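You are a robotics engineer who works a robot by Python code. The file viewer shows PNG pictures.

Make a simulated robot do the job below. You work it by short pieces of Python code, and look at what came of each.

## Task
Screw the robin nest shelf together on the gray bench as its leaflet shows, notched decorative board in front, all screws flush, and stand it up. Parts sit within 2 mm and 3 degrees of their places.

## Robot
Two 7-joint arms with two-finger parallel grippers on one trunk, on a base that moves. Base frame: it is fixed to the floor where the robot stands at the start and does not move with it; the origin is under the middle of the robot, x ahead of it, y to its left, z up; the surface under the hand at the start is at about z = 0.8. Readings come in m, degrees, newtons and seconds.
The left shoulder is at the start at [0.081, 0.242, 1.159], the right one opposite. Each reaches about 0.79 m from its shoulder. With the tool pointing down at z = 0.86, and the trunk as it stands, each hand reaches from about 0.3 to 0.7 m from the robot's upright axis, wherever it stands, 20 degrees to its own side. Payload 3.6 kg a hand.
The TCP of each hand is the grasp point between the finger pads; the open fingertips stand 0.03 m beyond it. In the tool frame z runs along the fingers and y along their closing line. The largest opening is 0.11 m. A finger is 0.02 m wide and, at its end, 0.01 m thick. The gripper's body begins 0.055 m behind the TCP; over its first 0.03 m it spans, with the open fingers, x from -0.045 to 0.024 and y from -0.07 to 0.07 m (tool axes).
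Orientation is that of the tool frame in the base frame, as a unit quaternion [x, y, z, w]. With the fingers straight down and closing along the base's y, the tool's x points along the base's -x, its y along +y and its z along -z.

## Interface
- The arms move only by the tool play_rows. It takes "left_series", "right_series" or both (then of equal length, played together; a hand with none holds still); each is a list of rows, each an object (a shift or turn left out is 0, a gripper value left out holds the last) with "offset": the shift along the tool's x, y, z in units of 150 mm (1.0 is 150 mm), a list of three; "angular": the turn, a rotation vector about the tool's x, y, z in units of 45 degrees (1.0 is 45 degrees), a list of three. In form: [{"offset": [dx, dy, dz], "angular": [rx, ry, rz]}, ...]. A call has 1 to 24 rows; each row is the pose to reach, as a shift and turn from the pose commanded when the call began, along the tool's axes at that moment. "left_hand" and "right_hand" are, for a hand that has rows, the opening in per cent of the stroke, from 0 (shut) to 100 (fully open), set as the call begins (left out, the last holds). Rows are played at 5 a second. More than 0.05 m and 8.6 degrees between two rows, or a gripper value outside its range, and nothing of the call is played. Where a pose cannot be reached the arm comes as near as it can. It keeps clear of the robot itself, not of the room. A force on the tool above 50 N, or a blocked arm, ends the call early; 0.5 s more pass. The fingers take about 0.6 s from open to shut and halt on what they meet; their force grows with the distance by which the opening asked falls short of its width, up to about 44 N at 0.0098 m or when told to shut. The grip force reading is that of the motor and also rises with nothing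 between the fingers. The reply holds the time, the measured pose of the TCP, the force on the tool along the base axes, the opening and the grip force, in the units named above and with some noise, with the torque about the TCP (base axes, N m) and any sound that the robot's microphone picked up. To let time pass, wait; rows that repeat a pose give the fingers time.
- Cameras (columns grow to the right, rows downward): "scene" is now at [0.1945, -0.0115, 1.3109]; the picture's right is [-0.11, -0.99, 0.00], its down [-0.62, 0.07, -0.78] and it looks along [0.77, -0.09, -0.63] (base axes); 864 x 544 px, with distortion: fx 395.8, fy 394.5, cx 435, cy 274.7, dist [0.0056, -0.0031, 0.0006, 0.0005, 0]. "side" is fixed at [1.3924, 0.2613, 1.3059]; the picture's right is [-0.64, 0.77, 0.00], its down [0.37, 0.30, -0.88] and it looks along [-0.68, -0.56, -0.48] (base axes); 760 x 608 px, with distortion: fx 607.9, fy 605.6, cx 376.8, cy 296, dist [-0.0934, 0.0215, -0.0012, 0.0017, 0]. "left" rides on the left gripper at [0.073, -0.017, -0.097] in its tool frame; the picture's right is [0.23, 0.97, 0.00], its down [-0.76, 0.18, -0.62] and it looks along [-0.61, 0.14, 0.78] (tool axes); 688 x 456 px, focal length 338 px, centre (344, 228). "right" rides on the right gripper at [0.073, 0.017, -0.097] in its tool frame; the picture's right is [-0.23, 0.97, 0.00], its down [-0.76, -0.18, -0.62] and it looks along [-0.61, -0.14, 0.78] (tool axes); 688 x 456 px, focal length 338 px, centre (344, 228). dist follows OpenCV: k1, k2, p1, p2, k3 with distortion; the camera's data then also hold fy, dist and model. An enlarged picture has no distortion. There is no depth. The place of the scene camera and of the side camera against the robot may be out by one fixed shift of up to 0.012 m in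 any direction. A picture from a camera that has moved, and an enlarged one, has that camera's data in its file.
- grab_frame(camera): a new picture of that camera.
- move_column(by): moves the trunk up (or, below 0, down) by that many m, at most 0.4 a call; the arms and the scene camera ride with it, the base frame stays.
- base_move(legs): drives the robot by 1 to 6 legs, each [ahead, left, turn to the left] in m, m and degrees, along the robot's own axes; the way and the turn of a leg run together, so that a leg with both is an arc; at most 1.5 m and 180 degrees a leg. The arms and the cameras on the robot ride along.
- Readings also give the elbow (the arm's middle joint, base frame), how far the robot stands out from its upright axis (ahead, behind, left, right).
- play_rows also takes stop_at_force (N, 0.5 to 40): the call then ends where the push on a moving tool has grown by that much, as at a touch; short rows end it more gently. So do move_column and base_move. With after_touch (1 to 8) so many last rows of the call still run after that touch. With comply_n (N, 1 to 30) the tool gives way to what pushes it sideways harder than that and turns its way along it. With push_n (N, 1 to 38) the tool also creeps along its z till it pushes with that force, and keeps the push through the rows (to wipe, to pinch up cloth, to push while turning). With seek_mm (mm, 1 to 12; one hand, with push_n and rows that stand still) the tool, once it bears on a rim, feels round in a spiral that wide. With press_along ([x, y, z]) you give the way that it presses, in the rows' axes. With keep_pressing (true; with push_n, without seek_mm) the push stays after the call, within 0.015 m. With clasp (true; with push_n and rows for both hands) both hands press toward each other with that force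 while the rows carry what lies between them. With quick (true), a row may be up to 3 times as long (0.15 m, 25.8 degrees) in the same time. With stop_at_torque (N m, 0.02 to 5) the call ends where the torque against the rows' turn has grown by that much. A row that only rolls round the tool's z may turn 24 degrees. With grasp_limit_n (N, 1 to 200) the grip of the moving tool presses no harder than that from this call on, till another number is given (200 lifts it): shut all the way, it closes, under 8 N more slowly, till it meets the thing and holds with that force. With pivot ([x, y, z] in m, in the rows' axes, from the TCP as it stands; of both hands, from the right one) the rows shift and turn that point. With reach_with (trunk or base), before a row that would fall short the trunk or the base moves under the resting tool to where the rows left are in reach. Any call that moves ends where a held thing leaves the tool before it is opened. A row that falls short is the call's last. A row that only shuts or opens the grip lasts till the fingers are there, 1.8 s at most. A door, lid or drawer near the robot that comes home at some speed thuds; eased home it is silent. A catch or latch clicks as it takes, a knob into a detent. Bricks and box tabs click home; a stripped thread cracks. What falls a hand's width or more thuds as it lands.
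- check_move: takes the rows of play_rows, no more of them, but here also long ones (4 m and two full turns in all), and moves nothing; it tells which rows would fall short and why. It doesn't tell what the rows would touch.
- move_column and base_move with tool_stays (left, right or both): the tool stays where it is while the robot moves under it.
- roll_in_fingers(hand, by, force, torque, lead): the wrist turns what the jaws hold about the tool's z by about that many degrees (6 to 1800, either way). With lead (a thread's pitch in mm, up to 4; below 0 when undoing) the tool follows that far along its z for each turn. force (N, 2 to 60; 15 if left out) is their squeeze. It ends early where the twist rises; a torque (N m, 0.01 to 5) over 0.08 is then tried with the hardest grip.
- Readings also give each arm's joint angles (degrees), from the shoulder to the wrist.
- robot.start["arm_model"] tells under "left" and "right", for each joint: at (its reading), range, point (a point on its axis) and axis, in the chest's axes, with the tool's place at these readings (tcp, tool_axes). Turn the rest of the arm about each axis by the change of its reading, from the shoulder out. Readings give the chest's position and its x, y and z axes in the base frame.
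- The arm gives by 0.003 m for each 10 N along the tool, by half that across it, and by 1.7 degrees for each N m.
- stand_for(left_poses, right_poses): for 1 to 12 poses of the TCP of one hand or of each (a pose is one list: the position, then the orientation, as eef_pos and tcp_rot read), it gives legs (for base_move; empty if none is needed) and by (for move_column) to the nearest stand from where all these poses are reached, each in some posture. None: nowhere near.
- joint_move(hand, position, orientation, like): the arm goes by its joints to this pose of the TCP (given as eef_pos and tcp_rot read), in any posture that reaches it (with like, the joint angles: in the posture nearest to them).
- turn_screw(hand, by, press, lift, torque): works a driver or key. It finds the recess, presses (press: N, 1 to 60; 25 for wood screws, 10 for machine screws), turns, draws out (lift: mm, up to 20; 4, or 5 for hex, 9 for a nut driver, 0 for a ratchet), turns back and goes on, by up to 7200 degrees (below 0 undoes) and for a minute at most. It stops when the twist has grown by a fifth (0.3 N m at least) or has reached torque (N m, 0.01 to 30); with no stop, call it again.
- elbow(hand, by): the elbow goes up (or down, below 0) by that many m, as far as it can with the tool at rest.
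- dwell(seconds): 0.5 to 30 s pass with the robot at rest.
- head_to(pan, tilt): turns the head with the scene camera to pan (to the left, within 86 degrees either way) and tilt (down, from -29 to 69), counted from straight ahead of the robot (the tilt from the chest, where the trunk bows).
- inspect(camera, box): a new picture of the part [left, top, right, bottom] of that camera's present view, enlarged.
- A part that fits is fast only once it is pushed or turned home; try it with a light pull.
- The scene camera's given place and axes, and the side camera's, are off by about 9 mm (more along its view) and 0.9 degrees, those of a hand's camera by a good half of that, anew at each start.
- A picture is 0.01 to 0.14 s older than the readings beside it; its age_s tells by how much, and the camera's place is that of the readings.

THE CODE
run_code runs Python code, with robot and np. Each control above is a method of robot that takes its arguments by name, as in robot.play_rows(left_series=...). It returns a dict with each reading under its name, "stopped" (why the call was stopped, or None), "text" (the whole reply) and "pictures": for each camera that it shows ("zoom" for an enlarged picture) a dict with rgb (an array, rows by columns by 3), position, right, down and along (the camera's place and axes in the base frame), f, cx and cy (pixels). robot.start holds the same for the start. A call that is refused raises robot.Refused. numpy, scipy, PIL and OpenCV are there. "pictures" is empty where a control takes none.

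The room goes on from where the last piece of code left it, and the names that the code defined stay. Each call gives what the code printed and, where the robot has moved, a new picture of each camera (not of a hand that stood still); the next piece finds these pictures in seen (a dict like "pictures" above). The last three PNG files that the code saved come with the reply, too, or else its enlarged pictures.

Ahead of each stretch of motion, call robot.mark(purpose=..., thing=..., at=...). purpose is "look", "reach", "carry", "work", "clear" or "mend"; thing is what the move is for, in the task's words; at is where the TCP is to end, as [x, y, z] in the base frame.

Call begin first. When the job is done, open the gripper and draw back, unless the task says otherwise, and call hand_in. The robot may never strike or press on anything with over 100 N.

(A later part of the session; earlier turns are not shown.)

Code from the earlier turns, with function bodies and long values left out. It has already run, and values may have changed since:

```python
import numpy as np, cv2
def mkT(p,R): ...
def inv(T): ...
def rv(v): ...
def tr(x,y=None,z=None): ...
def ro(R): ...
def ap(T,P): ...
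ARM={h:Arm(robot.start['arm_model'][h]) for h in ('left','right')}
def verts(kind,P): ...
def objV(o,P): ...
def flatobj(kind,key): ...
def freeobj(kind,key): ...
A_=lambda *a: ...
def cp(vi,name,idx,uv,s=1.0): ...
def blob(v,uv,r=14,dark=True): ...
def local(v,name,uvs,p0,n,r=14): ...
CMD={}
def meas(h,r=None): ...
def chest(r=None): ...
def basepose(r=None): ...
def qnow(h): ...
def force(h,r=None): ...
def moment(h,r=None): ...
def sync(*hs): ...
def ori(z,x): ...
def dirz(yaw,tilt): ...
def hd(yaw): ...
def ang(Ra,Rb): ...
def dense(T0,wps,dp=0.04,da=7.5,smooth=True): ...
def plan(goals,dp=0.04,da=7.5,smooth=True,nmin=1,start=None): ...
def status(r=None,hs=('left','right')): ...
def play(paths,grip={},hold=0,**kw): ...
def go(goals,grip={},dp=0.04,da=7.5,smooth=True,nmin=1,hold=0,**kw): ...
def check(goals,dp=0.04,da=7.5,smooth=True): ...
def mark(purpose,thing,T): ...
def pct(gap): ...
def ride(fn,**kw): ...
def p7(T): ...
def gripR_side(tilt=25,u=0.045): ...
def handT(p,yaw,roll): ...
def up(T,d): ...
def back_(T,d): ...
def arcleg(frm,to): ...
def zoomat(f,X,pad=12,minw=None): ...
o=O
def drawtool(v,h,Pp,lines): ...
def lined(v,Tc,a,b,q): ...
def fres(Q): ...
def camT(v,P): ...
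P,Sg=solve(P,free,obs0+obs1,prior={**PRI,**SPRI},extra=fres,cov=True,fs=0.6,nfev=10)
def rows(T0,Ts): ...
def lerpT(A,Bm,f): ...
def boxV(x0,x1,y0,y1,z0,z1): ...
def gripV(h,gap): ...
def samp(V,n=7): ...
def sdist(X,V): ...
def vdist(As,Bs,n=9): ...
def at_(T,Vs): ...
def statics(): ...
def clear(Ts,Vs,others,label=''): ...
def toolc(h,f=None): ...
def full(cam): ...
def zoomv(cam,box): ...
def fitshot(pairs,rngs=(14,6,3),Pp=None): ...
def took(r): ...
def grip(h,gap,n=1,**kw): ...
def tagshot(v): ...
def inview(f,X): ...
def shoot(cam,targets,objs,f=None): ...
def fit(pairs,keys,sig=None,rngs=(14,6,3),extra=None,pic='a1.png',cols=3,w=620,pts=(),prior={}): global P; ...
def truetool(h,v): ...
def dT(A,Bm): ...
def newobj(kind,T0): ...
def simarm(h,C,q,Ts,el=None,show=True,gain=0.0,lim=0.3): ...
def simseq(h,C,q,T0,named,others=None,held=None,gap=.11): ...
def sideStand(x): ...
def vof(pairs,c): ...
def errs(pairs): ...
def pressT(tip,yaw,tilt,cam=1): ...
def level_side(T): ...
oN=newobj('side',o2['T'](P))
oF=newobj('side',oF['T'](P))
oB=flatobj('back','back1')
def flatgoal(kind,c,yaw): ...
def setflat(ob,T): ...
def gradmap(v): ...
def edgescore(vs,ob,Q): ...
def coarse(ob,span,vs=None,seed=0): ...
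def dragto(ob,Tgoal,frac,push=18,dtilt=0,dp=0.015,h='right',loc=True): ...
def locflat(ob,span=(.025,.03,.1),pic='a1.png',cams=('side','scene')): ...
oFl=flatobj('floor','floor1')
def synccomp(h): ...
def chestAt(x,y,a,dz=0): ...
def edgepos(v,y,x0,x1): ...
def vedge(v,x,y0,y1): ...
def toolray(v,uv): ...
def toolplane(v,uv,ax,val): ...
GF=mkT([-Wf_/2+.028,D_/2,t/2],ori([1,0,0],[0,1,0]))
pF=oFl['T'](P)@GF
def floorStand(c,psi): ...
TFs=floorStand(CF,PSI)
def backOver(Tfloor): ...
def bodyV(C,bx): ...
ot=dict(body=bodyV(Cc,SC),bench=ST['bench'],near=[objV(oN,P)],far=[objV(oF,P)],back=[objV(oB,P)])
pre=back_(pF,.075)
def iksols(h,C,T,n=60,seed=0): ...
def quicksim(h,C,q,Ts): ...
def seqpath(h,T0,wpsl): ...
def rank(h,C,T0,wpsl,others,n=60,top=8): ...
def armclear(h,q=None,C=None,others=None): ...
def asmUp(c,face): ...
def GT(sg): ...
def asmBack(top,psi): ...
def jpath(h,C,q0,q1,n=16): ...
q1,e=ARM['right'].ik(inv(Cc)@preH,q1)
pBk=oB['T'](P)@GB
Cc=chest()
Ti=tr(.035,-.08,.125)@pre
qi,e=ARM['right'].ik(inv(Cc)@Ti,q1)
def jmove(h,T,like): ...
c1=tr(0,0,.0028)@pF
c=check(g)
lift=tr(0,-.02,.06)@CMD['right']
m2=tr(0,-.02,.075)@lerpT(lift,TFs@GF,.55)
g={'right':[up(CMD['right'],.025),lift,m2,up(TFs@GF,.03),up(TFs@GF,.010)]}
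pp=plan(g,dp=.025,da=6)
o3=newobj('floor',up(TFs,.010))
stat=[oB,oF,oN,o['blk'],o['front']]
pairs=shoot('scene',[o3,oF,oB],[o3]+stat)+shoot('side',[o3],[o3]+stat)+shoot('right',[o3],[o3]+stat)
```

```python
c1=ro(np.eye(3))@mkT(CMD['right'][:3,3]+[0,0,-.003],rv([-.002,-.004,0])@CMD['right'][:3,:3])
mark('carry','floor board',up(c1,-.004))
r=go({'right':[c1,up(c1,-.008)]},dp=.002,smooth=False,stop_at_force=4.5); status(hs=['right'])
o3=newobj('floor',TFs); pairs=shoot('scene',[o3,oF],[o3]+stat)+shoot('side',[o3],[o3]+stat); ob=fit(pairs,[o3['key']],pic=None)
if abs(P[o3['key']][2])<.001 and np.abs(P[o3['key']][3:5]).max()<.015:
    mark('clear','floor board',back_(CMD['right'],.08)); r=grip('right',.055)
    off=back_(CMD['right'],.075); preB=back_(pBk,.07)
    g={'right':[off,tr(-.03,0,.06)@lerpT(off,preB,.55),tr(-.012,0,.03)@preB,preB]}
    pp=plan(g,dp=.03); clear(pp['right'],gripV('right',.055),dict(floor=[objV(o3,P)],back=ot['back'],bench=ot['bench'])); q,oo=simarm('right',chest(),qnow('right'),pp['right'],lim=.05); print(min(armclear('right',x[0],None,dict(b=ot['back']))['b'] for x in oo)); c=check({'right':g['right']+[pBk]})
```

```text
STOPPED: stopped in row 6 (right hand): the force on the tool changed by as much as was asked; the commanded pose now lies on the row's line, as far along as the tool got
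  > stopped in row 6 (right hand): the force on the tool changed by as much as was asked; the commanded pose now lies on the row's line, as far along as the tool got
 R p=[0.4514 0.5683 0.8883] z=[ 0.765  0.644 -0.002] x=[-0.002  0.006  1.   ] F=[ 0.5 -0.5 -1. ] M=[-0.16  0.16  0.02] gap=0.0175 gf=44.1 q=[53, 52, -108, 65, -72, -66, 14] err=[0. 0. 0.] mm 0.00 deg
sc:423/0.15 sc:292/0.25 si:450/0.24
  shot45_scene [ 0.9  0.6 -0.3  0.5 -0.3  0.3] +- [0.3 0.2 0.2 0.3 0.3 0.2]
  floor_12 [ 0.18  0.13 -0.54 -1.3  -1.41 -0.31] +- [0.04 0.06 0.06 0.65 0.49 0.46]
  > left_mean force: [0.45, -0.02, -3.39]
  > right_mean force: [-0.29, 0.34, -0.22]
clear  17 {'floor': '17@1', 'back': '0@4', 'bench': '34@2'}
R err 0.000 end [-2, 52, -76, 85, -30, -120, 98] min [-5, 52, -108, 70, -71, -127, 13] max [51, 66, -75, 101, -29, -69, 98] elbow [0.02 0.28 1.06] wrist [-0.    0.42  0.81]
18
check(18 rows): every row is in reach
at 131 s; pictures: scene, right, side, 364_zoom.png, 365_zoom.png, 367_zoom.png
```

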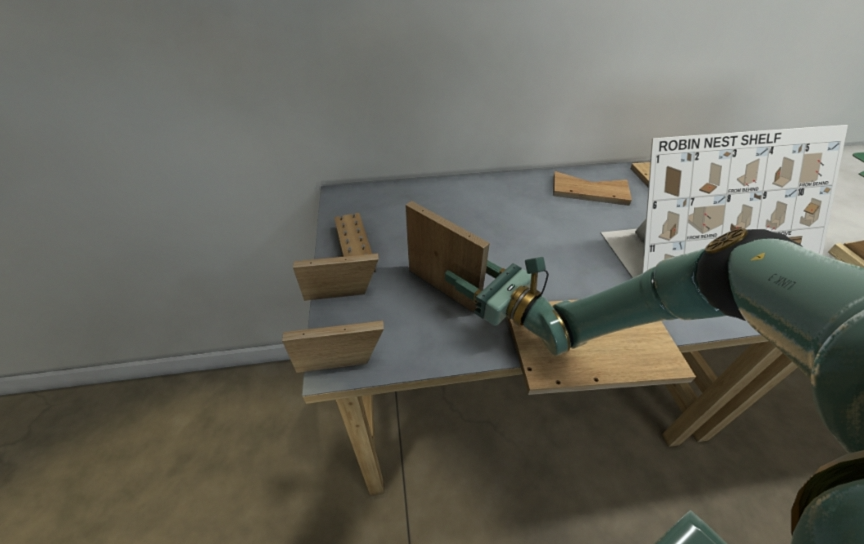

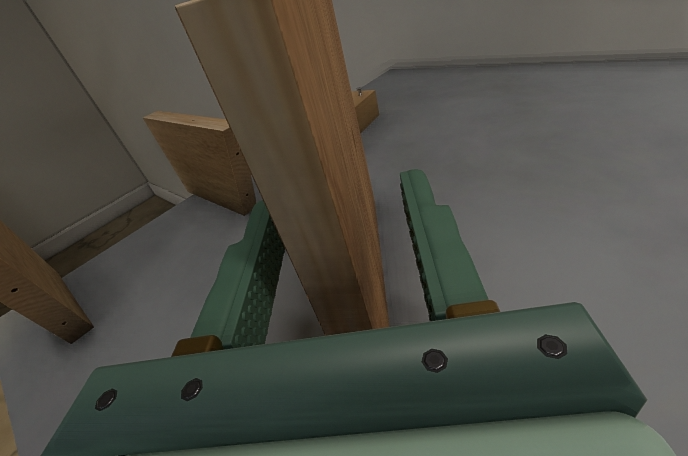

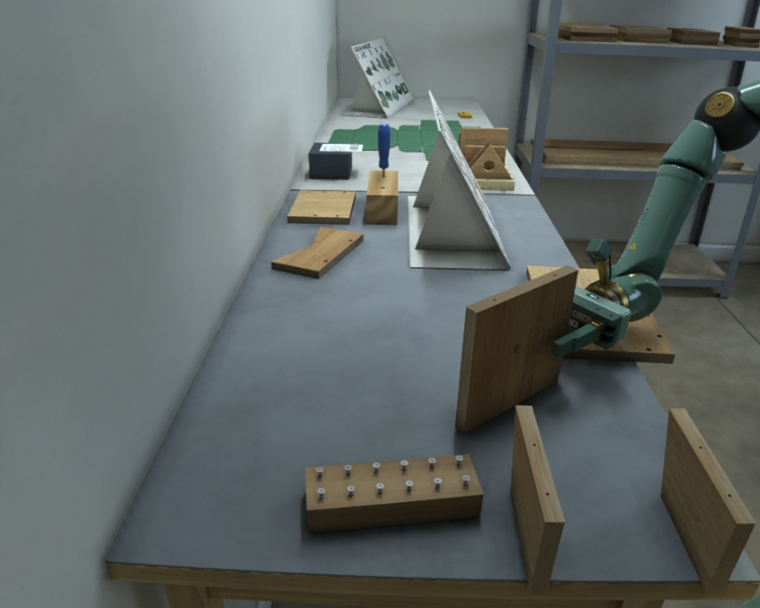

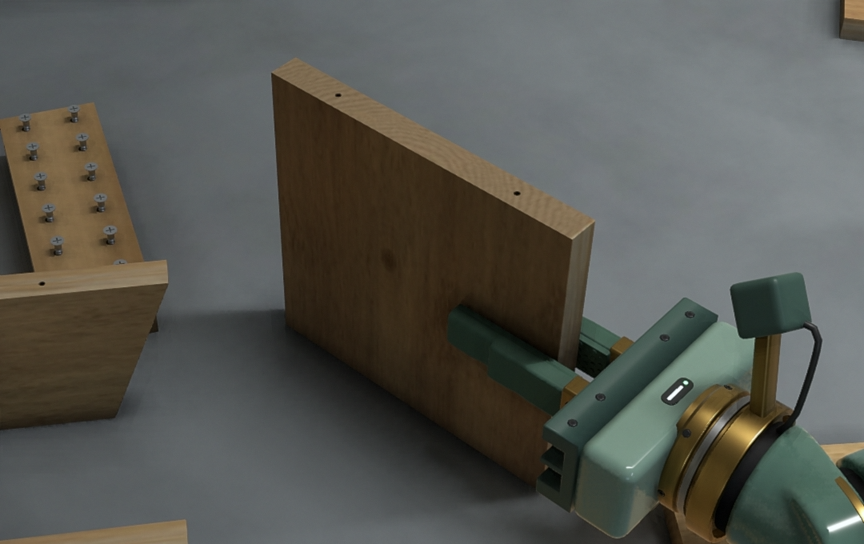

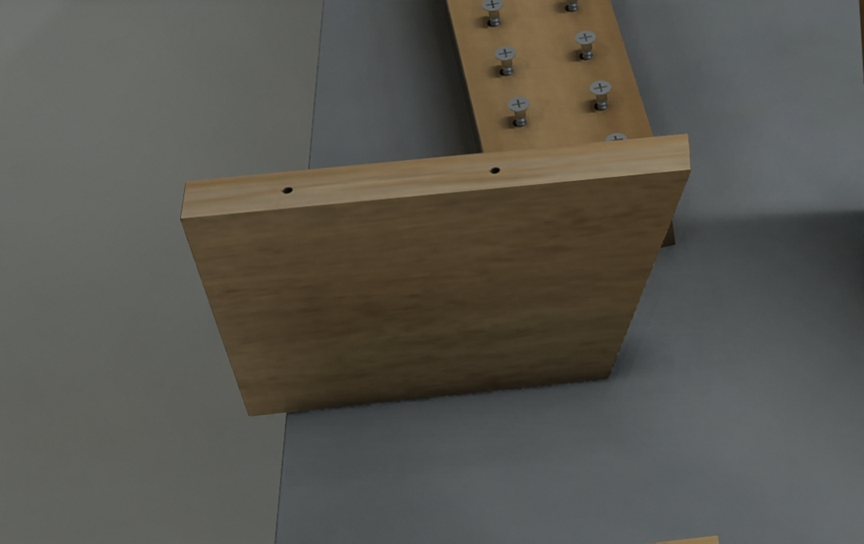

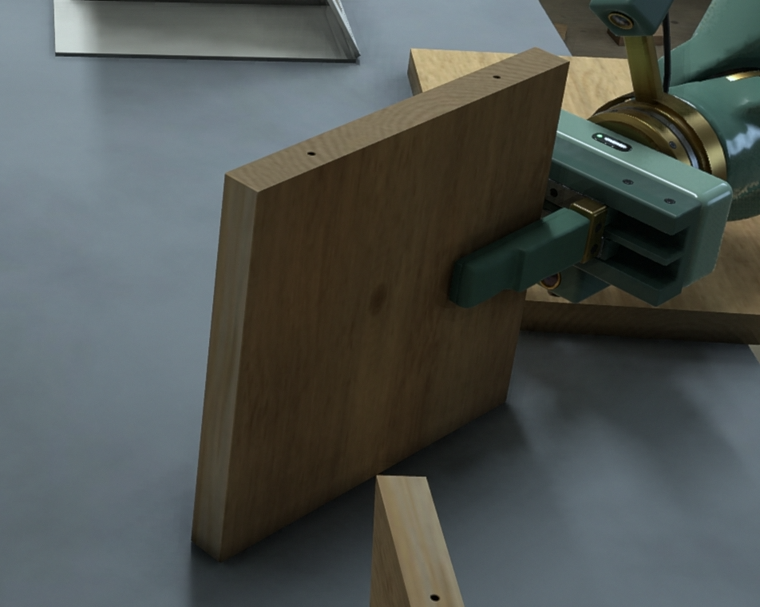

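```python
import inspect as _i
import dis,sys
print(sys.version)
def cd(f,depth=0):
    c=f.__code__ if hasattr(f,'__code__') else f
    out=[];sub=[]
    for i in dis.get_instructions(c):
        op=i.opname
        if op in('RESUME','PRECALL','PUSH_NULL','CACHE','COPY_FREE_VARS','MAKE_CELL','LOAD_CLOSURE','EXTENDED_ARG','NOP'):continue
        if i.starts_line: out.append('|')
        a=i.argrepr.replace('NULL + ','').replace('NULL|self + ','')
        if hasattr(i.argval,'co_code'): sub.append(i.argval); a='<c>'
        if op.startswith('LOAD_ATTR') or op=='LOAD_METHOD': out.append('.'+a)
        elif op.startswith('LOAD'): out.append(a)
        elif op.startswith('STORE_FAST') or op.startswith('STORE_DEREF') or op=='STORE_GLOBAL': out.append('=>'+a)
        elif op.startswith('CALL'): out.append('(%s)'%i.arg)
        elif op=='BINARY_SUBSCR': out.append('[]')
        elif op in('BINARY_OP','COMPARE_OP'): out.append(a)
        elif op=='POP_TOP': out.append(';')
        elif op=='KW_NAMES': out.append('kw'+str(c.co_consts[i.arg]))
        else: out.append(op.lower().replace('pop_jump_forward_','').replace('build_','b')+(str(i.arg) if i.arg is not None and 'JUMP' not in op and 'FOR' not in op else ''))
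    s=' '.join(out)
    for x in sub: s+=' {'+cd(x)+'}'
    return s
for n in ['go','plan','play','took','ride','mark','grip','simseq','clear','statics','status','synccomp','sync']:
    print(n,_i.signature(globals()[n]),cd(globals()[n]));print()
```

```text
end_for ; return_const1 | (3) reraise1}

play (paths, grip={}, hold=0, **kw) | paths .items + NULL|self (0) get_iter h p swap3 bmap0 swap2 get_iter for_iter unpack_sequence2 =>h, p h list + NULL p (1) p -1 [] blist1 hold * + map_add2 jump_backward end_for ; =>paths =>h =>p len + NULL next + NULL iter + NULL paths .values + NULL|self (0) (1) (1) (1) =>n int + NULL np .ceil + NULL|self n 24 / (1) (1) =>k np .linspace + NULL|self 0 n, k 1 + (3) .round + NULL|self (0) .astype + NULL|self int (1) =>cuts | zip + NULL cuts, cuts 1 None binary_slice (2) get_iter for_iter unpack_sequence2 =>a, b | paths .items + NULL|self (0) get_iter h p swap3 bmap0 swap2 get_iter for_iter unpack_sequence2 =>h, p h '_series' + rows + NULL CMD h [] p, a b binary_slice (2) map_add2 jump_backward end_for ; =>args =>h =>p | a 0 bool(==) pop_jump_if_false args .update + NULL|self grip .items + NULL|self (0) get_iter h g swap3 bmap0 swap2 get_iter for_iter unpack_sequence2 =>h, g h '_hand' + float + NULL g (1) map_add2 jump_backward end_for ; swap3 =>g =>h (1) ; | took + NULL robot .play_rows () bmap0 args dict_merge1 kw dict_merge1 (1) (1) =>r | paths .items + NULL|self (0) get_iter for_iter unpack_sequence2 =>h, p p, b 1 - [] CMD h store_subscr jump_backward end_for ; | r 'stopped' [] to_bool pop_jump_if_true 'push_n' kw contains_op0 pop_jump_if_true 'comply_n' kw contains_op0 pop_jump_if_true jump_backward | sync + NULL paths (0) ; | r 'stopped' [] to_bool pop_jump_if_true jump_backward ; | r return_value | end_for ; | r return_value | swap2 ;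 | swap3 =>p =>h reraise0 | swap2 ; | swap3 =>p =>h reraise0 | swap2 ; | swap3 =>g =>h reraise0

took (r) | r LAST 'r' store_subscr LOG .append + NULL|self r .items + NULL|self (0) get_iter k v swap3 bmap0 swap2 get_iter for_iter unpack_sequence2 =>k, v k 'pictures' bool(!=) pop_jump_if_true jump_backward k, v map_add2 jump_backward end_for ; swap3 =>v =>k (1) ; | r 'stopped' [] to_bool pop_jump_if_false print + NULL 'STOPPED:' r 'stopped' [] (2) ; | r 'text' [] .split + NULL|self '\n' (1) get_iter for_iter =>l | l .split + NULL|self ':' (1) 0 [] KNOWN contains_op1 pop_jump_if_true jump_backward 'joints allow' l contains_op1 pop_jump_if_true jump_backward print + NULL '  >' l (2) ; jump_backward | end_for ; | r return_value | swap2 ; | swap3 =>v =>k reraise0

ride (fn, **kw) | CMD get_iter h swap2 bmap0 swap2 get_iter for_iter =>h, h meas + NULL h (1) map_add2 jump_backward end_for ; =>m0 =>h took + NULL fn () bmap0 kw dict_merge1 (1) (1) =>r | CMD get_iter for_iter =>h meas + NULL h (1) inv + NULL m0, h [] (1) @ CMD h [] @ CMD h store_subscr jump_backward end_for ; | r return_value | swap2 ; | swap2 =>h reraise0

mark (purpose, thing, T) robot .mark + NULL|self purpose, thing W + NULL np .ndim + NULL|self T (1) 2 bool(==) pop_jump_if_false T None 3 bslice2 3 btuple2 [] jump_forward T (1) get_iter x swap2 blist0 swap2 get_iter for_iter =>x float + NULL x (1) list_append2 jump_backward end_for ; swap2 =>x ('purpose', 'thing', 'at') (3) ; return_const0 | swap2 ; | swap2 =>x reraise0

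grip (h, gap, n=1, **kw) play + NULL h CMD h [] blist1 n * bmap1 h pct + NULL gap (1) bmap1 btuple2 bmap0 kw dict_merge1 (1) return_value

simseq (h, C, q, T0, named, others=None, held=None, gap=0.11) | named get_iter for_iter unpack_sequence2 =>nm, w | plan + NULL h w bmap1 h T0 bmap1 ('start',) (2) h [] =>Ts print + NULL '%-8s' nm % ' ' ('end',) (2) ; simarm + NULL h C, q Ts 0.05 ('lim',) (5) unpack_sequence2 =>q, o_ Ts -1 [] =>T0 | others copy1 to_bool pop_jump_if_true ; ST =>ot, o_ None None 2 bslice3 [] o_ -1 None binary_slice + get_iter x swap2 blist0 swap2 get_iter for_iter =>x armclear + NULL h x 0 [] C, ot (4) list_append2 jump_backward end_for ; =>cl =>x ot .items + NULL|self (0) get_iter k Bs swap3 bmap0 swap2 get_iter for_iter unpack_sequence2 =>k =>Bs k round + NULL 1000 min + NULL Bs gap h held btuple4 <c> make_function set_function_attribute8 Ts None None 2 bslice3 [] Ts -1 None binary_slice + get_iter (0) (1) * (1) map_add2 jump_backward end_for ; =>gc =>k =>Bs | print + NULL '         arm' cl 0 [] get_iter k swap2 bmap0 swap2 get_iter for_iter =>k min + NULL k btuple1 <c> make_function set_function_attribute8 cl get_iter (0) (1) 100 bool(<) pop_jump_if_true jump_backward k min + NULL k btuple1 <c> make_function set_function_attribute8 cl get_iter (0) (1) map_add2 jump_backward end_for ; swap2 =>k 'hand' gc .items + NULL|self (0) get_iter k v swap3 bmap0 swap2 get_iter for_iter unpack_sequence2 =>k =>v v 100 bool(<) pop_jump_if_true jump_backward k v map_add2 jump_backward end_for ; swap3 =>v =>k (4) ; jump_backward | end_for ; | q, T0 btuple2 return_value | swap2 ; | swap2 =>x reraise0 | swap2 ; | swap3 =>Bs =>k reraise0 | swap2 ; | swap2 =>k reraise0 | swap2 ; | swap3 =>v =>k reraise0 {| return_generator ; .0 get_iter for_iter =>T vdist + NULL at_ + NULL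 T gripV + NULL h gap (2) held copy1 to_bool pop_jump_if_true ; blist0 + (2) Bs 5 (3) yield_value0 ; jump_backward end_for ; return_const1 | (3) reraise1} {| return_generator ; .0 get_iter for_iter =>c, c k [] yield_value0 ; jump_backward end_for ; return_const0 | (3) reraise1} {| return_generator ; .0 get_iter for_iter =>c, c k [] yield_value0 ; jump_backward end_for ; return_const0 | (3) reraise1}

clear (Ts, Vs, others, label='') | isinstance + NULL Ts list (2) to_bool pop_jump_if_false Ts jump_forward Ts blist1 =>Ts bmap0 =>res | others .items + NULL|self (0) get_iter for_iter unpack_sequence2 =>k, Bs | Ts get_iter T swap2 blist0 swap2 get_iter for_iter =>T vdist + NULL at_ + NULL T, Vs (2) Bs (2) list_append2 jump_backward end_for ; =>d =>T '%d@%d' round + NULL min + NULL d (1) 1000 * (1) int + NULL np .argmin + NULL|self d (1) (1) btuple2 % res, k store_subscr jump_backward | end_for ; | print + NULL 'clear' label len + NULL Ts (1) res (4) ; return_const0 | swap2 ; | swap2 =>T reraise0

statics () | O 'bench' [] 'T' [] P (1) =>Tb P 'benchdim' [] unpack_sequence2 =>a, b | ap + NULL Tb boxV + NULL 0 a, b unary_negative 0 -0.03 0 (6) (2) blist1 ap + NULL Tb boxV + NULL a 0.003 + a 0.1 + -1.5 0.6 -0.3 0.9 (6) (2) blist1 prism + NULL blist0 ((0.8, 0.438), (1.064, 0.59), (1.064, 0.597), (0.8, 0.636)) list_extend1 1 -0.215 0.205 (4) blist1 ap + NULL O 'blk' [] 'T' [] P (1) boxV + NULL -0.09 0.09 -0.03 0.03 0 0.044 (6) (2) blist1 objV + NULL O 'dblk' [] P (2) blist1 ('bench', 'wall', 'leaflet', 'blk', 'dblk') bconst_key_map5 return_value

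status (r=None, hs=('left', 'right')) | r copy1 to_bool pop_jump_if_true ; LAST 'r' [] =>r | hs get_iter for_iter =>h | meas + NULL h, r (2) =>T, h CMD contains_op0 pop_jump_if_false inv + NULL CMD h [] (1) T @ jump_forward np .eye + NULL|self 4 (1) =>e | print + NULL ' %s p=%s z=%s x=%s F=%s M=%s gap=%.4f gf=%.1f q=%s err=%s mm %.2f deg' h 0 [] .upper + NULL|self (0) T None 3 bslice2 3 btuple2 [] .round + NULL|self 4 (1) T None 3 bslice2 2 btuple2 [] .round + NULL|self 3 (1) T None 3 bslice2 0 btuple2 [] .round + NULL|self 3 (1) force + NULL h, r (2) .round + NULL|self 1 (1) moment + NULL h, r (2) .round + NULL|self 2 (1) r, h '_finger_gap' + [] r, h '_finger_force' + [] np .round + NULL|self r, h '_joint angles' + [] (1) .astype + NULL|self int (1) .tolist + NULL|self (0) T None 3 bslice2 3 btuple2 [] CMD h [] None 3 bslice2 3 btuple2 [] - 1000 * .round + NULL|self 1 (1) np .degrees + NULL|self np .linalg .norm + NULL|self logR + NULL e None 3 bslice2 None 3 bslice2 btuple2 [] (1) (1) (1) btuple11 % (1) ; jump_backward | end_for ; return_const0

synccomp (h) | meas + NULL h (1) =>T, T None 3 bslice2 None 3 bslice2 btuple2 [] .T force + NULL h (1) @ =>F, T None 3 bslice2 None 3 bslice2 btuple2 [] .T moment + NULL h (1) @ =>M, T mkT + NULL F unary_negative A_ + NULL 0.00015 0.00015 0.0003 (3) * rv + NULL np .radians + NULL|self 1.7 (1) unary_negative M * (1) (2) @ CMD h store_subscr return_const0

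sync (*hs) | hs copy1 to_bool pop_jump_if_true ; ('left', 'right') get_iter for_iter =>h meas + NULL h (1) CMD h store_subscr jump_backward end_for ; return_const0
at 131 s; pictures: none, as the robot has not moved
```

```python
def cd2(f):
    s=cd(f)
    import re
    for a,b in [(' + NULL|self',''),(' + NULL',''),('to_bool ',''),('pop_jump_if_','if_'),('jump_backward','<<'),('jump_forward','>>'),('get_iter ',''),('return_value','RET'),('None 3 bslice2',':3'),('btuple','T'),('unpack_sequence','un'),('for_iter','for'),('end_for ;','END'),('store_subscr','[]='),('binary_slice','[:]'),('blist','L'),('list_append2','app'),('list_extend1','ext')]:
        s=s.replace(a,b)
    s=re.sub(r'\| swap2 ; \| swap\d( =>\w+)+ reraise0','',s)
    s=re.sub(r'swap\d ','',s)
    return s
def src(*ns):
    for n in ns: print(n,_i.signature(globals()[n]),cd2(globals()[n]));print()
src('go','plan','dense','fit','shoot','truetool','newobj','errs','vof','full','zoomat','objV','simarm','jmove')
```

```text
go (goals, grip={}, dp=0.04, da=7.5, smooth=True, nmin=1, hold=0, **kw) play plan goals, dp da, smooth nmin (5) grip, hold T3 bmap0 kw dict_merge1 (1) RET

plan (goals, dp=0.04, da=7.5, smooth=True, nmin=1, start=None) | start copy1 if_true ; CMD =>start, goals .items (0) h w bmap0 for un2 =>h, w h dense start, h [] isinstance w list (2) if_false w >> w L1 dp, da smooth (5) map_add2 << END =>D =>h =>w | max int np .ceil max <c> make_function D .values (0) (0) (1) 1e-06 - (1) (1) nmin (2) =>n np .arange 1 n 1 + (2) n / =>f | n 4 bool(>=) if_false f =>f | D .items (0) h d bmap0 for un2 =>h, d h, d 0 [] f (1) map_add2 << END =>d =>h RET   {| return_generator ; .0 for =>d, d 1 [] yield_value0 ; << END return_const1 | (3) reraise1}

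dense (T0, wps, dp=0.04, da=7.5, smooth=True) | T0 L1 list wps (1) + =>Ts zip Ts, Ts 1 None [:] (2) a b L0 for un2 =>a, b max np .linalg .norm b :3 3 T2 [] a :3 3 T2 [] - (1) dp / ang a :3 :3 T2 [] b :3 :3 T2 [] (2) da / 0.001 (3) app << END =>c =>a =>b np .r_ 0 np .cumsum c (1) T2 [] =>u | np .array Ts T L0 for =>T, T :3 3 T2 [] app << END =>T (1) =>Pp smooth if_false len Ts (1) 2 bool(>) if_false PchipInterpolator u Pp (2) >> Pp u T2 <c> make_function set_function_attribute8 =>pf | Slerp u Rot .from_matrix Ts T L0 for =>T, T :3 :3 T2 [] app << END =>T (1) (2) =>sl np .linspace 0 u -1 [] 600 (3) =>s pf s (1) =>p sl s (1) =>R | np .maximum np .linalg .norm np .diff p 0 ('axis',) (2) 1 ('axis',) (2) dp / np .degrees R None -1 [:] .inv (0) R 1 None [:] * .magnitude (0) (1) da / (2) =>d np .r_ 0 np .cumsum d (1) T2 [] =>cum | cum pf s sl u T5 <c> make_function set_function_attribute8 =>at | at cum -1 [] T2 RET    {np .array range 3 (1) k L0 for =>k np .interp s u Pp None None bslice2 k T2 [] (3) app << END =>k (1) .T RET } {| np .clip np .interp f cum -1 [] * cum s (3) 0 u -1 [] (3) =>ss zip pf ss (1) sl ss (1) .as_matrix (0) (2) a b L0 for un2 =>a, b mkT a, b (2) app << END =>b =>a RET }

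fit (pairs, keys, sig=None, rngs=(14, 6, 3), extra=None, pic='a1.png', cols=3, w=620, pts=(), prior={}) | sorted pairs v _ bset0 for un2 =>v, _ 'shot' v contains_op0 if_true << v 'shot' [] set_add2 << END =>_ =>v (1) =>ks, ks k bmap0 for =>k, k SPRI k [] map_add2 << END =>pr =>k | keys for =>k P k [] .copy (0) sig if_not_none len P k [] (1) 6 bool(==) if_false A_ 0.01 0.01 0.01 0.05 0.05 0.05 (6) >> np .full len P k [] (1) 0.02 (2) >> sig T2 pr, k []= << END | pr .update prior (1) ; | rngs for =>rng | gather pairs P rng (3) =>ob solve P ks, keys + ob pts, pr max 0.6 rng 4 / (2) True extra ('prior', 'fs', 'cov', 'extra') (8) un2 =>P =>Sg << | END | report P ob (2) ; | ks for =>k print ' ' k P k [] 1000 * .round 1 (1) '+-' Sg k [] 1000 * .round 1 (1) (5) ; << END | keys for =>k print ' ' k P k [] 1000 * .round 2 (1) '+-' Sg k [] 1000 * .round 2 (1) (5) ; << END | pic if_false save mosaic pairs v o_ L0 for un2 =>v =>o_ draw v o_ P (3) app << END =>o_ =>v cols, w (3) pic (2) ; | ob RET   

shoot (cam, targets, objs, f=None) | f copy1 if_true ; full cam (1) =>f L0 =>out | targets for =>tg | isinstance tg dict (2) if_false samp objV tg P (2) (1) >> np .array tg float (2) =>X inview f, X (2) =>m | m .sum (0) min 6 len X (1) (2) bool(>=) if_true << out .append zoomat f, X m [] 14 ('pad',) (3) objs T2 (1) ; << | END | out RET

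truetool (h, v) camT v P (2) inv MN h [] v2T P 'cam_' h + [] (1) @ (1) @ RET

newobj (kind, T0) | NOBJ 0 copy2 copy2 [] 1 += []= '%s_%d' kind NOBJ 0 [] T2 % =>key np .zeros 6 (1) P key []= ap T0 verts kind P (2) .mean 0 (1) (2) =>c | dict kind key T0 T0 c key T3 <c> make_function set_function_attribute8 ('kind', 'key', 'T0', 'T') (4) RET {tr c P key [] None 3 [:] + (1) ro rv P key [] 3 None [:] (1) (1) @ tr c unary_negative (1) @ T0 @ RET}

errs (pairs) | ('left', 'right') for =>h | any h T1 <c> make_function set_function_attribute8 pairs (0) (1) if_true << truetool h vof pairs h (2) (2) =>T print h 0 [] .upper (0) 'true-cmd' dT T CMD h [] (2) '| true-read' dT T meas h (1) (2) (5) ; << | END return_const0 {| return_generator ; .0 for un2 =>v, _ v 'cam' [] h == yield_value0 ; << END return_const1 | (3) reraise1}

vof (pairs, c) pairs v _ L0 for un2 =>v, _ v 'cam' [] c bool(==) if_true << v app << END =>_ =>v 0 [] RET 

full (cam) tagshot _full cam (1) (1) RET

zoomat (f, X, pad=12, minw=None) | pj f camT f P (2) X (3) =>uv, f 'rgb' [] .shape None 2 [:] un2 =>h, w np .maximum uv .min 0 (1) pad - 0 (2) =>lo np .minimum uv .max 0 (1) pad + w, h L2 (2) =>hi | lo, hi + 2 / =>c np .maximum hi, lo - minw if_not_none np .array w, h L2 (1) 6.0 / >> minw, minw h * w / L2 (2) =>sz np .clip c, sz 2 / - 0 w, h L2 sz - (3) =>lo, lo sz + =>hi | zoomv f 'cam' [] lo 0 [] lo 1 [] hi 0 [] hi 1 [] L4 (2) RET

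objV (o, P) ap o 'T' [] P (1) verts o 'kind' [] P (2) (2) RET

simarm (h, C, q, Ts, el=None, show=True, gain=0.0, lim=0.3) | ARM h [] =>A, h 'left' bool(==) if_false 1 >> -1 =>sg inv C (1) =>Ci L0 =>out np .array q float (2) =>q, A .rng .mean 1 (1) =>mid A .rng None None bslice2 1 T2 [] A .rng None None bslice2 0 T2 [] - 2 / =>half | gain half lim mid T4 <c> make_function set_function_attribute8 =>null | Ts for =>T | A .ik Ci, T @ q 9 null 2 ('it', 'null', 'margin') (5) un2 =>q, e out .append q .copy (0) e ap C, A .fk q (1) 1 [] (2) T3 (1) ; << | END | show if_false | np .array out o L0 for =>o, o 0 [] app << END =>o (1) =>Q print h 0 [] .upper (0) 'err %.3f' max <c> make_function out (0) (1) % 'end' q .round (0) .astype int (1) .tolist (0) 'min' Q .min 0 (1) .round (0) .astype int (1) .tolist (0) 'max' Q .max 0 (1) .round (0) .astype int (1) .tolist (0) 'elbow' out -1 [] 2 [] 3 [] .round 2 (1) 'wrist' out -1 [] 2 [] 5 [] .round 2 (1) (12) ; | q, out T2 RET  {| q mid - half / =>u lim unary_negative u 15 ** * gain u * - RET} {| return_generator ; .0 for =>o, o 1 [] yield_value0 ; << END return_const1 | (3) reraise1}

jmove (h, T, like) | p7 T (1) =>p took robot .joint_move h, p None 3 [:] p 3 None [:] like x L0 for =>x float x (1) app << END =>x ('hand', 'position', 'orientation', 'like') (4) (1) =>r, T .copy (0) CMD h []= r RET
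at 131 s; pictures: none, as the robot has not moved
```

```python
src('verts','floorStand','backOver','asmUp','asmBack','GT','drvT','handT','pressT','gripV','armclear','chestAt','rank','arcleg','ori','dirz','hd','up','back_','dT')
```

```text
verts (kind, P) | P T1 <c> make_function set_function_attribute8 =>g | g 't' (1) =>t, g 'W' (1) 2 / =>w | kind 'back' bool(==) if_false prism 0 w unary_negative T2 g 'H' (1) w unary_negative T2 g 'H' (1) w T2 0 w T2 L4 1 t unary_negative 0 (4) RET | kind 'floor' bool(==) if_false g 'Wfl' (1) 2 / =>w prism w unary_negative 0 T2 w 0 T2 w, g 'D' (1) T2 w unary_negative g 'D' (1) T2 L4 2 0 t (4) RET | kind 'side' bool(==) if_false prism (0, 0) g 'S' (1) 0 T2 g 'S' (1) g 'h2' (1) T2 0 g 'h1' (1) T2 L4 0 t unary_negative 2 / t 2 / (4) RET | kind 'front' bool(==) if_false g 'Wf' (1) 2 / =>w prism 0 w unary_negative T2 g 'Hf' (1) w unary_negative T2 g 'Hn' (1) 0 T2 g 'Hf' (1) w T2 0 w T2 L5 1 0 t (4) RET | kind 'roof' bool(==) if_false g 'Wr' (1) 2 / =>w prism w unary_negative 0 T2 w 0 T2 w, g 'Lr' (1) T2 w unary_negative g 'Lr' (1) T2 L4 2 0 t (4) RET | kind 'blk' bool(==) if_false P 'blkdim' [] un3 =>a, b =>c prism a unary_negative 2 / b unary_negative 2 / T2 a 2 / b unary_negative 2 / T2 a 2 / b 2 / T2 a unary_negative 2 / b 2 / T2 L4 2 0 c (4) RET | kind 'dblk' bool(==) if_false P 'dblkdim' [] un3 =>a, b =>c prism a unary_negative 2 / b unary_negative 2 / T2 a 2 / b unary_negative 2 / T2 a 2 / b 2 / T2 a unary_negative 2 / b 2 / T2 L4 2 0 c (4) RET | kind 'bench' bool(==) if_false P 'benchdim' [] un2 =>a, b prism 0 b unary_negative T2 a, b unary_negative T2 a 0 T2 (0, 0) L4 2 -0.003 0 (4) RET return_const0 {P k [] 0 [] RET}

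floorStand (c, psi) tr c 0 [] c 1 [] ZB (3) ro ori np .cross hd psi (1) L0 (0, 0, 1) ext (2) hd psi (1) (2) (1) @ tr 0 0 t unary_negative 2 / (3) @ RET

backOver (Tfloor) | Tfloor tr 0 D_ 0 (3) @ ro Rz 180 (1) (1) @ RET

asmUp (c, face) tr c 0 [] c 1 [] ZB (3) ro ori L0 (0, 0, 1) ext hd face 90 - (1) (2) (1) @ RET

asmBack (top, psi) mkT A_ top 0 [] top 1 [] ZB t + (3) Hh hd psi (1) * + ori hd psi (1) unary_negative np .cross L0 (0, 0, 1) ext hd psi (1) unary_negative (2) (2) (2) RET

GT (sg) mkT 0 t unary_negative 2 / 0.24 L3 ori L0 (0, 0, -1) ext sg 0 0 L3 (2) (2) RET

drvT (p, yaw=270) mkT A_ p (0) L0 (0, 0, 0.168) ext + ori L0 (0, 0, -1) ext hd yaw (1) (2) (2) RET

handT (p, yaw, roll) tr p (1) ro Rz yaw (1) rv np .radians roll (1) 0 0 L3 (1) @ (1) @ flatT 'side' P (2) @ RET

pressT (tip, yaw, tilt, cam=1) | dirz yaw, tilt (2) =>z, cam dirz yaw, tilt 90 + (2) * =>x mkT np .array tip (1) 0 0 0.01 np .sin np .radians tilt (1) (1) * L3 + 0.03 z * - ori z, x (2) (2) RET

gripV (h, gap) | gap 2 / =>g, h 'left' bool(==) if_false -0.017 >> 0.017 =>cy | boxV -0.01 0.01 g, g 0.011 + 0 0.03 (6) boxV -0.01 0.01 g unary_negative 0.011 - g unary_negative 0 0.03 (6) boxV -0.011 0.011 g, g 0.017 + -0.06 0 (6) boxV -0.011 0.011 g unary_negative 0.017 - g unary_negative -0.06 0 (6) boxV -0.024 0.024 -0.06 0.06 -0.11 -0.055 (6) boxV -0.045 0 -0.02 0.02 -0.1 -0.055 (6) boxV 0.06 0.1 cy 0.02 - cy 0.02 + -0.13 -0.088 (6) boxV -0.042 0.042 -0.042 0.042 -0.15 -0.11 (6) boxV -0.052 0.052 -0.052 0.052 -0.24 -0.15 (6) L9 RET

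armclear (h, q=None, C=None, others=None) | ap C if_not_none chest (0) >> C ARM h [] .fk q if_not_none qnow h (1) >> q (1) 1 [] (2) =>Pp np .linspace 0 1 12 (3) None None bslice2 None T2 [] =>s np .r_ Pp 1 [] 0.4 0.6 s * + Pp 3 [] Pp 1 [] - * + Pp 3 [] s, Pp 5 [] Pp 3 [] - * + T2 [] =>X | others copy1 if_true ; statics (0) .items (0) k Bs bmap0 for un2 =>k, Bs k round min X T1 <c> make_function set_function_attribute8 Bs (0) (1) 0.05 - 1000 * (1) map_add2 << END =>Bs =>k RET  {| return_generator ; .0 for =>V sdist X V (2) .min (0) yield_value0 ; << END return_const0 | (3) reraise1}

chestAt (x, y, a, dz=0) | min dz 0.217 (2) =>d tr x, y 0 (3) ro Rz a (1) (1) @ tr 0.061 0.277 d * - 0.0 1.1615 dz + (3) @ ro Ry 9.87 45.4 d * - (1) (1) @ RET

rank (h, C, T0, wpsl, others, n=60, top=8) | seqpath h, T0 wpsl (3) un2 =>Ts, ends L0 =>out | iksols h, C T0, n (4) for =>q | quicksim h, C q, Ts (4) un3 =>Q, em =>mg | em 0.004 bool(<) if_true << | Q None None 4 bslice3 [] x L0 for =>x armclear h, x C, others (4) app << END =>cl =>x cl 0 [] k bmap0 for =>k k min k T1 <c> make_function set_function_attribute8 cl (0) (1) map_add2 << END =>cl =>k out .append min mg 25 (2) min min cl .values (0) (1) 40 (2) 0.5 * + np .abs np .diff Q 0 ('axis',) (2) (1) .max (0) 0.2 * - q, Q mg, cl T5 (1) ; << | END | out .sort <c> make_function ('key',) (1) ; | out None top [:] for un5 =>s =>q, Q =>mg, cl print '%.0f margin %.0f step %.0f' s mg np .abs np .diff Q 0 ('axis',) (2) (1) .max (0) T3 % q .round (0) .astype int (1) .tolist (0) '->' ends e L0 for =>e Q e [] .round (0) .astype int (1) .tolist (0) app << END =>e cl 'elb' ap C ARM h [] .fk q (1) 1 [] (2) 3 [] .round 2 (1) (7) ; << END | print len out (1) 'feasible' (2) ; out RET    {| return_generator ; .0 for =>c, c k [] yield_value0 ; << END return_const0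 | (3) reraise1} {x 0 [] unary_negative RET}

arcleg (frm, to) | Rz frm 2 [] unary_negative (1) None 2 bslice2 None 2 bslice2 T2 [] np .array to None 2 [:] (1) np .array frm None 2 [:] (1) - @ =>d, to 2 [] frm 2 [] - =>a np .radians a (1) =>th | abs th (1) 1e-06 bool(<) if_false 1 >> th 2 / np .sin th 2 / (1) / =>k Rz a unary_negative 2 / (1) None 2 bslice2 None 2 bslice2 T2 [] d @ k * =>v float v 0 [] (1) float v 1 [] (1) float a (1) L3 RET

ori (z, x) | np .array z float (2) =>z, z np .linalg .norm z (1) /= =>z np .array x float (2) =>x, x z, x z @ * -= =>x, x np .linalg .norm x (1) /= =>x np .c_ x np .cross z, x (2) z T3 [] RET

dirz (yaw, tilt) | np .array np .sin np .radians tilt (1) (1) np .cos np .radians yaw (1) (1) * np .sin np .radians tilt (1) (1) np .sin np .radians yaw (1) (1) * np .cos np .radians tilt (1) (1) unary_negative L3 (1) RET

hd (yaw) np .array np .cos np .radians yaw (1) (1) np .sin np .radians yaw (1) (1) 0 L3 (1) RET

up (T, d) tr 0 0 d (3) T @ RET

back_ (T, d) T tr 0 0 d unary_negative (3) @ RET

dT (A, Bm) 'dp ' A :3 3 T2 [] Bm :3 3 T2 [] - 1000 * .round 2 (1) convert_value1 format_simple ' mm, dr ' np .degrees logR A :3 :3 T2 [] Bm :3 :3 T2 [] .T @ (1) (1) .round 2 (1) convert_value1 format_simple ' deg' bstring5 RET
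at 131 s; pictures: none, as the robot has not moved
```

```python
src('camT','camT_given','pj','addview','onplane','triB','solve','gather','find_edges','robotmask','blob','toolplane','draw')
np.set_printoptions(precision=4,suppress=True,linewidth=160)
print({k:(np.round(v,4).tolist() if np.ndim(v) else v) for k,v in P.items() if len(str(k))<14})
```

```text
e2 T2 []= | gw ispk * .argmax 1 (1) =>b np .arange len b (1) (1) =>r np .clip b 1 len dd (1) 2 - (3) =>b g r b 1 - T2 [] g r b T2 [] g r b 1 + T2 [] =>g2 =>g1 =>g0 | dd b [] 0.25 np .clip g0 g2 - np .minimum g0 2 g1 * - g2 + -1e-06 (2) / -2 2 (3) * + =>off uv off None None bslice2 None T2 [] nr * + =>q | np .clip np .round q (1) .astype int (1) 0 w 1 - h 1 - L2 (3) =>qi ispk r b T2 [] g1 thr > & M qi None None bslice2 1 T2 [] qi None None bslice2 0 T2 [] T2 [] unary_invert & =>ok | v .get 'skip' L0 (2) for =>bx ok q None None bslice2 0 T2 [] bx 0 [] > q None None bslice2 0 T2 [] bx 2 [] < & q None None bslice2 1 T2 [] bx 1 [] > & q None None bslice2 1 T2 [] bx 3 [] < & unary_invert &= =>ok << END | ok .sum (0) 2 bool(>=) if_true << | V, i [] 2 [] P 'zb' [] 0 [] 0.002 + < copy1 if_false ; V, j [] 2 [] P 'zb' [] 0 [] 0.002 + < copy1 if_false ; o 'kind' [] 'bench' != =>low | obs .append dict v, o k, i j s ok [] q ok [] nr ok [] np .minimum g1 ok [] 10 / 1 (2) low if_false 0.25 >> 1 * min 1 np .sqrt 12 ok .sum (0) / (1) (2) * ('v', 'o', 'k', 'i', 'j', 's', 'q', 'nr', 'w') (9) (1) ; << | END | obs RET 

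robotmask (v) | 'mask' v contains_op1 if_false | cv2 .GaussianBlur v 'rgb' [] (0, 0) 1.5 (3) .astype float (1) =>a, a (Ellipsis, 1) [] a (Ellipsis, 0) [] 1.22 * 2 + > a (Ellipsis, 1) [] a (Ellipsis, 2) [] 1.0 * > & =>m | cv2 .dilate cv2 .morphologyEx m .astype np .uint8 (1) cv2 .MORPH_OPEN np .ones (3, 3) (1) (3) np .ones (7, 7) (1) (2) 0 > v 'mask' []= | v 'mask' [] RET

blob (v, uv, r=14, dark=True) | int uv 0 [] (1) int uv 1 [] (1) =>y, x v 'rgb' [] y, r - y, r + 1 + bslice2 x, r - x, r + 1 + bslice2 T2 [] .astype float (1) .mean 2 (1) =>a cv2 .GaussianBlur a (0, 0) 0.7 (3) =>a | np .median np .r_ a 0 [] a -1 [] a None None bslice2 0 T2 [] a None None bslice2 -1 T2 [] T4 [] (1) =>ring, dark if_false ring, a - >> a, ring - =>d | d 0.3 np .percentile d 98 (2) * > .astype np .uint8 (1) =>m cv2 .connectedComponents m (1) un2 =>n, l np .bincount l, r 3 - r 4 + bslice2 r 3 - r 4 + bslice2 T2 [] .ravel (0) n ('minlength',) (2) 1 None [:] .argmax (0) 1 + =>k | 0 ('binary_fill_holes',) import_name15 import_from16 =>binary_fill_holes ; | binary_fill_holes l, k == (1) =>m np .nonzero m (1) un2 =>yy, xx np .array xx .mean (0) x + r - yy .mean (0) y + r - L2 (1) xx .max (0) xx .min (0) - 1 + T2 RET

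toolplane (v, uv, ax, val) | toolray v, uv (2) un2 =>o_, d o_, d val, o_ ax [] - d None None bslice2 ax T2 [] / None None bslice2 None T2 [] * + RET

draw (v, objs, P, obs=(), pts3=()) | v 'rgb' [] .copy (0) =>im camT v, P (2) =>Tc, objs o L0 for =>o objV o, P (2) app << END =>Vs =>o | enumerate objs (1) for un2 =>a, o | vis_edges v, o P enumerate Vs (1) b V L0 for un2 =>b, V b, a bool(!=) if_true << objs, b [] 'kind' [] 'bench' bool(!=) if_true << V app << END =>V =>b 9 ('step',) (5) for un7 =>k, i =>j, s =>X =>c1 =>c2 | pj v, Tc X (3) for =>p cv2 .circle im int round p 0 [] 16 * (1) (1) int round p 1 [] 16 * (1) (1) T2 16 (255, 0, 0) -1 cv2 .LINE_AA 4 (7) ; << END << | END << | END | len pts3 (1) if_false pj v, Tc pts3 (3) >> L0 for =>p | np .abs p (1) .max (0) 5000 bool(<) if_true << cv2 .drawMarker im int round p 0 [] (1) (1) int round p 1 [] (1) (1) T2 (0, 255, 255) cv2 .MARKER_CROSS 9 1 (6) ; << | END | im RET  

{'t': [0.0172], 'W': [0.1851], 'Wfl': [0.1846], 'Wr': [0.1856], 'H': [0.285], 'D': [0.174], 'S': [0.0948], 'h1': [0.1597], 'h2': [0.1218], 'Wf': [0.1979], 'Hf': [0.1023], 'Hn': [0.0676], 'Lr': [0.1402], 'zb': [0.7983], 'blkdim': [0.18, 0.06, 0.0338], 'dblkdim': [0.0699, 0.1903, 0.0699], 'benchdim': [0.638, 1.135], 'scene_shift': [0.0074, 0.0044, -0.0011], 'cam_scene': [-0.0035, 0.0045, 0.0066, -0.0046, 0.0179, 0.0097], 'cam_side': [-0.0105, 0.0022, 0.0071, 0.0042, -0.0014, -0.0115], 'cam_left': [0.0043, 0.0013, 0.0012, 0.0008, 0.0061, 0.0043], 'cam_right': [0.0034, -0.0089, -0.0076, 0.0036, -0.0082, 0.0019], 'back0': [0.4394, 0.6978, 3.059], 'floor0': [0.8017, 0.4847, 0.0922], 'sA0': [0.4057, 0.2846, -0.0046], 'sB0': [0.7243, 0.3034, 0.1087], 'roof0': [0.7655, -0.1103, -1.5736], 'front0': [0.7634, 0.1682, 1.2066], 'blk0': [0.6528, 0.7932, 0.1709], 'dblk0':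 [0.6938, -0.1173, 0.0087], 'bench0': [0.2933, 0.8815, 0.0095], 'grip': [0.0552, 0.0097, 0.0299, 0.0227, -0.0627, 0.0251, 0.0457, 0.0219, -0.0537], 'shot0_scene': [-0.0, 0.0002, -0.0001, 0.0001, -0.0001, -0.0], 'shot1_right': [-0.0001, -0.0001, -0.0002, 0.0, -0.0007, -0.0012], 'shot2_left': [-0.0, -0.0005, 0.0003, 0.001, 0.001, 0.0006], 'shot3_scene': [0.0, -0.0001, 0.0, -0.0002, -0.0, 0.0002], 'shot4_scene': [-0.0, -0.0001, 0.0001, -0.0, 0.0004, -0.0], 'shot5_right': [0.0006, 0.0009, -0.0004, -0.0008, 0.0004, 0.0006], 'shot6_left': [0.0002, -0.0004, 0.0001, -0.0009, 0.0006, 0.001], 'shot7_right': [0.0, 0.0, 0.0, 0.0, 0.0, 0.0], 'shot8_left': [0.0, 0.0, 0.0, 0.0, 0.0, 0.0], 'side_1': [-0.0021, 0.0002, 0.0001, 0.0039, -0.0056, -0.0007], 'shot9_scene': [0.0001, -0.0001, -0.0002, 0.0, 0.0, 0.0003], 'shot10_right': [-0.0019, -0.0006, -0.0011, -0.003, 0.0011, -0.0008], 'shot11_left': [-0.0007, 0.0011, -0.0002, 0.005, -0.0001, 0.0014], 'side_2': [0.0019, 0.0016, 0.0008, 0.0059, -0.0019, 0.005], 'shot12_scene': [0.0001, -0.0001, 0.0001, -0.0, -0.0001, 0.0001], 'shot13_right': [-0.0018, -0.0013, 0.0001, -0.001, -0.0006, -0.0032], 'shot14_left': [0.0024, -0.0012, 0.0007, -0.0005, 0.0029, -0.0], 'side_3': [-0.0022, 0.0004, 0.0016, -0.0032, -0.0014, -0.0043], 'shot15_scene': [0.0007, 0.0002, -0.0001, 0.0005, -0.001, 0.0003], 'shot16_left': [0.0014, -0.0005, -0.0012, 0.0002, 0.0007, -0.0004], 'side_4': [0.0001, -0.0, -0.0016, 0.003, -0.0008, 0.0001], 'shot17_scene': [0.0007, 0.0002, -0.0001, 0.0004, -0.001, 0.0003], 'shot18_left': [0.0003, -0.0005, 0.0001, -0.0012, 0.0018, -0.001], 'side_5': [-0.0018, -0.0, -0.0008, 0.0044, 0.0042, -0.0007], 'side_6': [0.0002, -0.0, 0.0001, -0.0008, 0.0024, -0.0004], 'shot19_scene': [0.0003, -0.0004, -0.0003, -0.0006, -0.0001, 0.0003], 'shot20_right':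 [-0.0011, -0.0009, 0.0002, -0.0002, 0.0011, -0.0033], 'shot21_left': [-0.0009, 0.001, 0.0008, 0.0069, 0.0002, 0.0012], 'side_7': [0.0004, -0.0021, -0.0039, 0.0058, 0.0042, 0.0024], 'shot22_scene': [0.0002, -0.0004, -0.0002, -0.0005, 0.0001, -0.0002], 'shot23_left': [0.001, 0.0005, -0.0011, 0.0029, 0.0024, 0.0008], 'side_8': [0.0002, -0.0005, 0.0005, 0.0057, 0.0003, 0.0026], 'shot24_scene': [0.0002, -0.0004, -0.0004, -0.0006, -0.0, -0.0001], 'shot25_left': [0.0016, 0.0006, 0.0009, 0.0013, 0.0018, 0.0016], 'side_9': [-0.0001, 0.0002, -0.0007, -0.0058, -0.0009, -0.0005], 'side_10': [-0.0, 0.0001, -0.0002, 0.0012, -0.0005, 0.0003], 'shot26_scene': [0.0007, 0.0005, -0.0002, 0.0008, -0.0009, 0.0005], 'shot27_left': [0.0019, 0.0002, -0.0007, 0.0031, -0.0015, -0.0009], 'back1': [0.3334, 0.5022, -3.1974], 'shot28_scene': [0.0006, 0.0005, -0.0004, 0.0009, -0.0005, 0.0002], 'shot29_scene': [0.0006, 0.0006, -0.0004, 0.001, -0.0004, 0.0002], 'shot30_scene': [0.0004, 0.0006, -0.0005, 0.0009, -0.0003, 0.0002], 'floor1': [0.3193, 0.5311, 0.0091], 'shot31_scene': [0.0004, 0.0005, -0.0003, 0.0008, -0.0002, 0.0003], 'shot32_scene': [0.0003, 0.0005, -0.0003, 0.0009, -0.0002, 0.0001], 'shot33_scene': [0.0, 0.0, 0.0, 0.0, 0.0, 0.0], 'shot34_left': [-0.0004, -0.0006, -0.0008, -0.0008, 0.002, 0.0008], 'shot35_scene': [0.0, 0.0, 0.0, 0.0, 0.0, 0.0], 'shot36_left': [0.0, 0.0, 0.0, 0.0, 0.0, 0.0], 'shot37_left': [0.0, 0.0, 0.0, 0.0, 0.0, 0.0], 'shot38_left': [-0.0009, -0.0009, -0.0002, 0.0, 0.0017, 0.0032], 'shot39_left': [0.0, 0.0, 0.0, 0.0, 0.0, 0.0], 'shot40_scene': [0.0, 0.0, 0.0, 0.0, 0.0, 0.0], 'shot41_left': [0.0003, -0.0017, -0.0026, -0.0008, 0.0031, 0.0019], 'shot42_right': [-0.0011, -0.0006, -0.0009, 0.0011, 0.0002, -0.0013], 'floor_11': [-0.0009, -0.0, -0.0036, 0.0023, 0.0047, -0.0007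], 'shot43_scene': [0.0009, 0.0006, -0.0003, 0.0005, -0.0003, 0.0002], 'shot44_right': [-0.0004, 0.0003, 0.0004, -0.001, -0.0007, -0.0], 'floor_12': [0.0002, 0.0001, -0.0005, -0.0013, -0.0014, -0.0003], 'shot45_scene': [0.0009, 0.0006, -0.0003, 0.0005, -0.0003, 0.0003]}
at 131 s; pictures: none, as the robot has not moved
```

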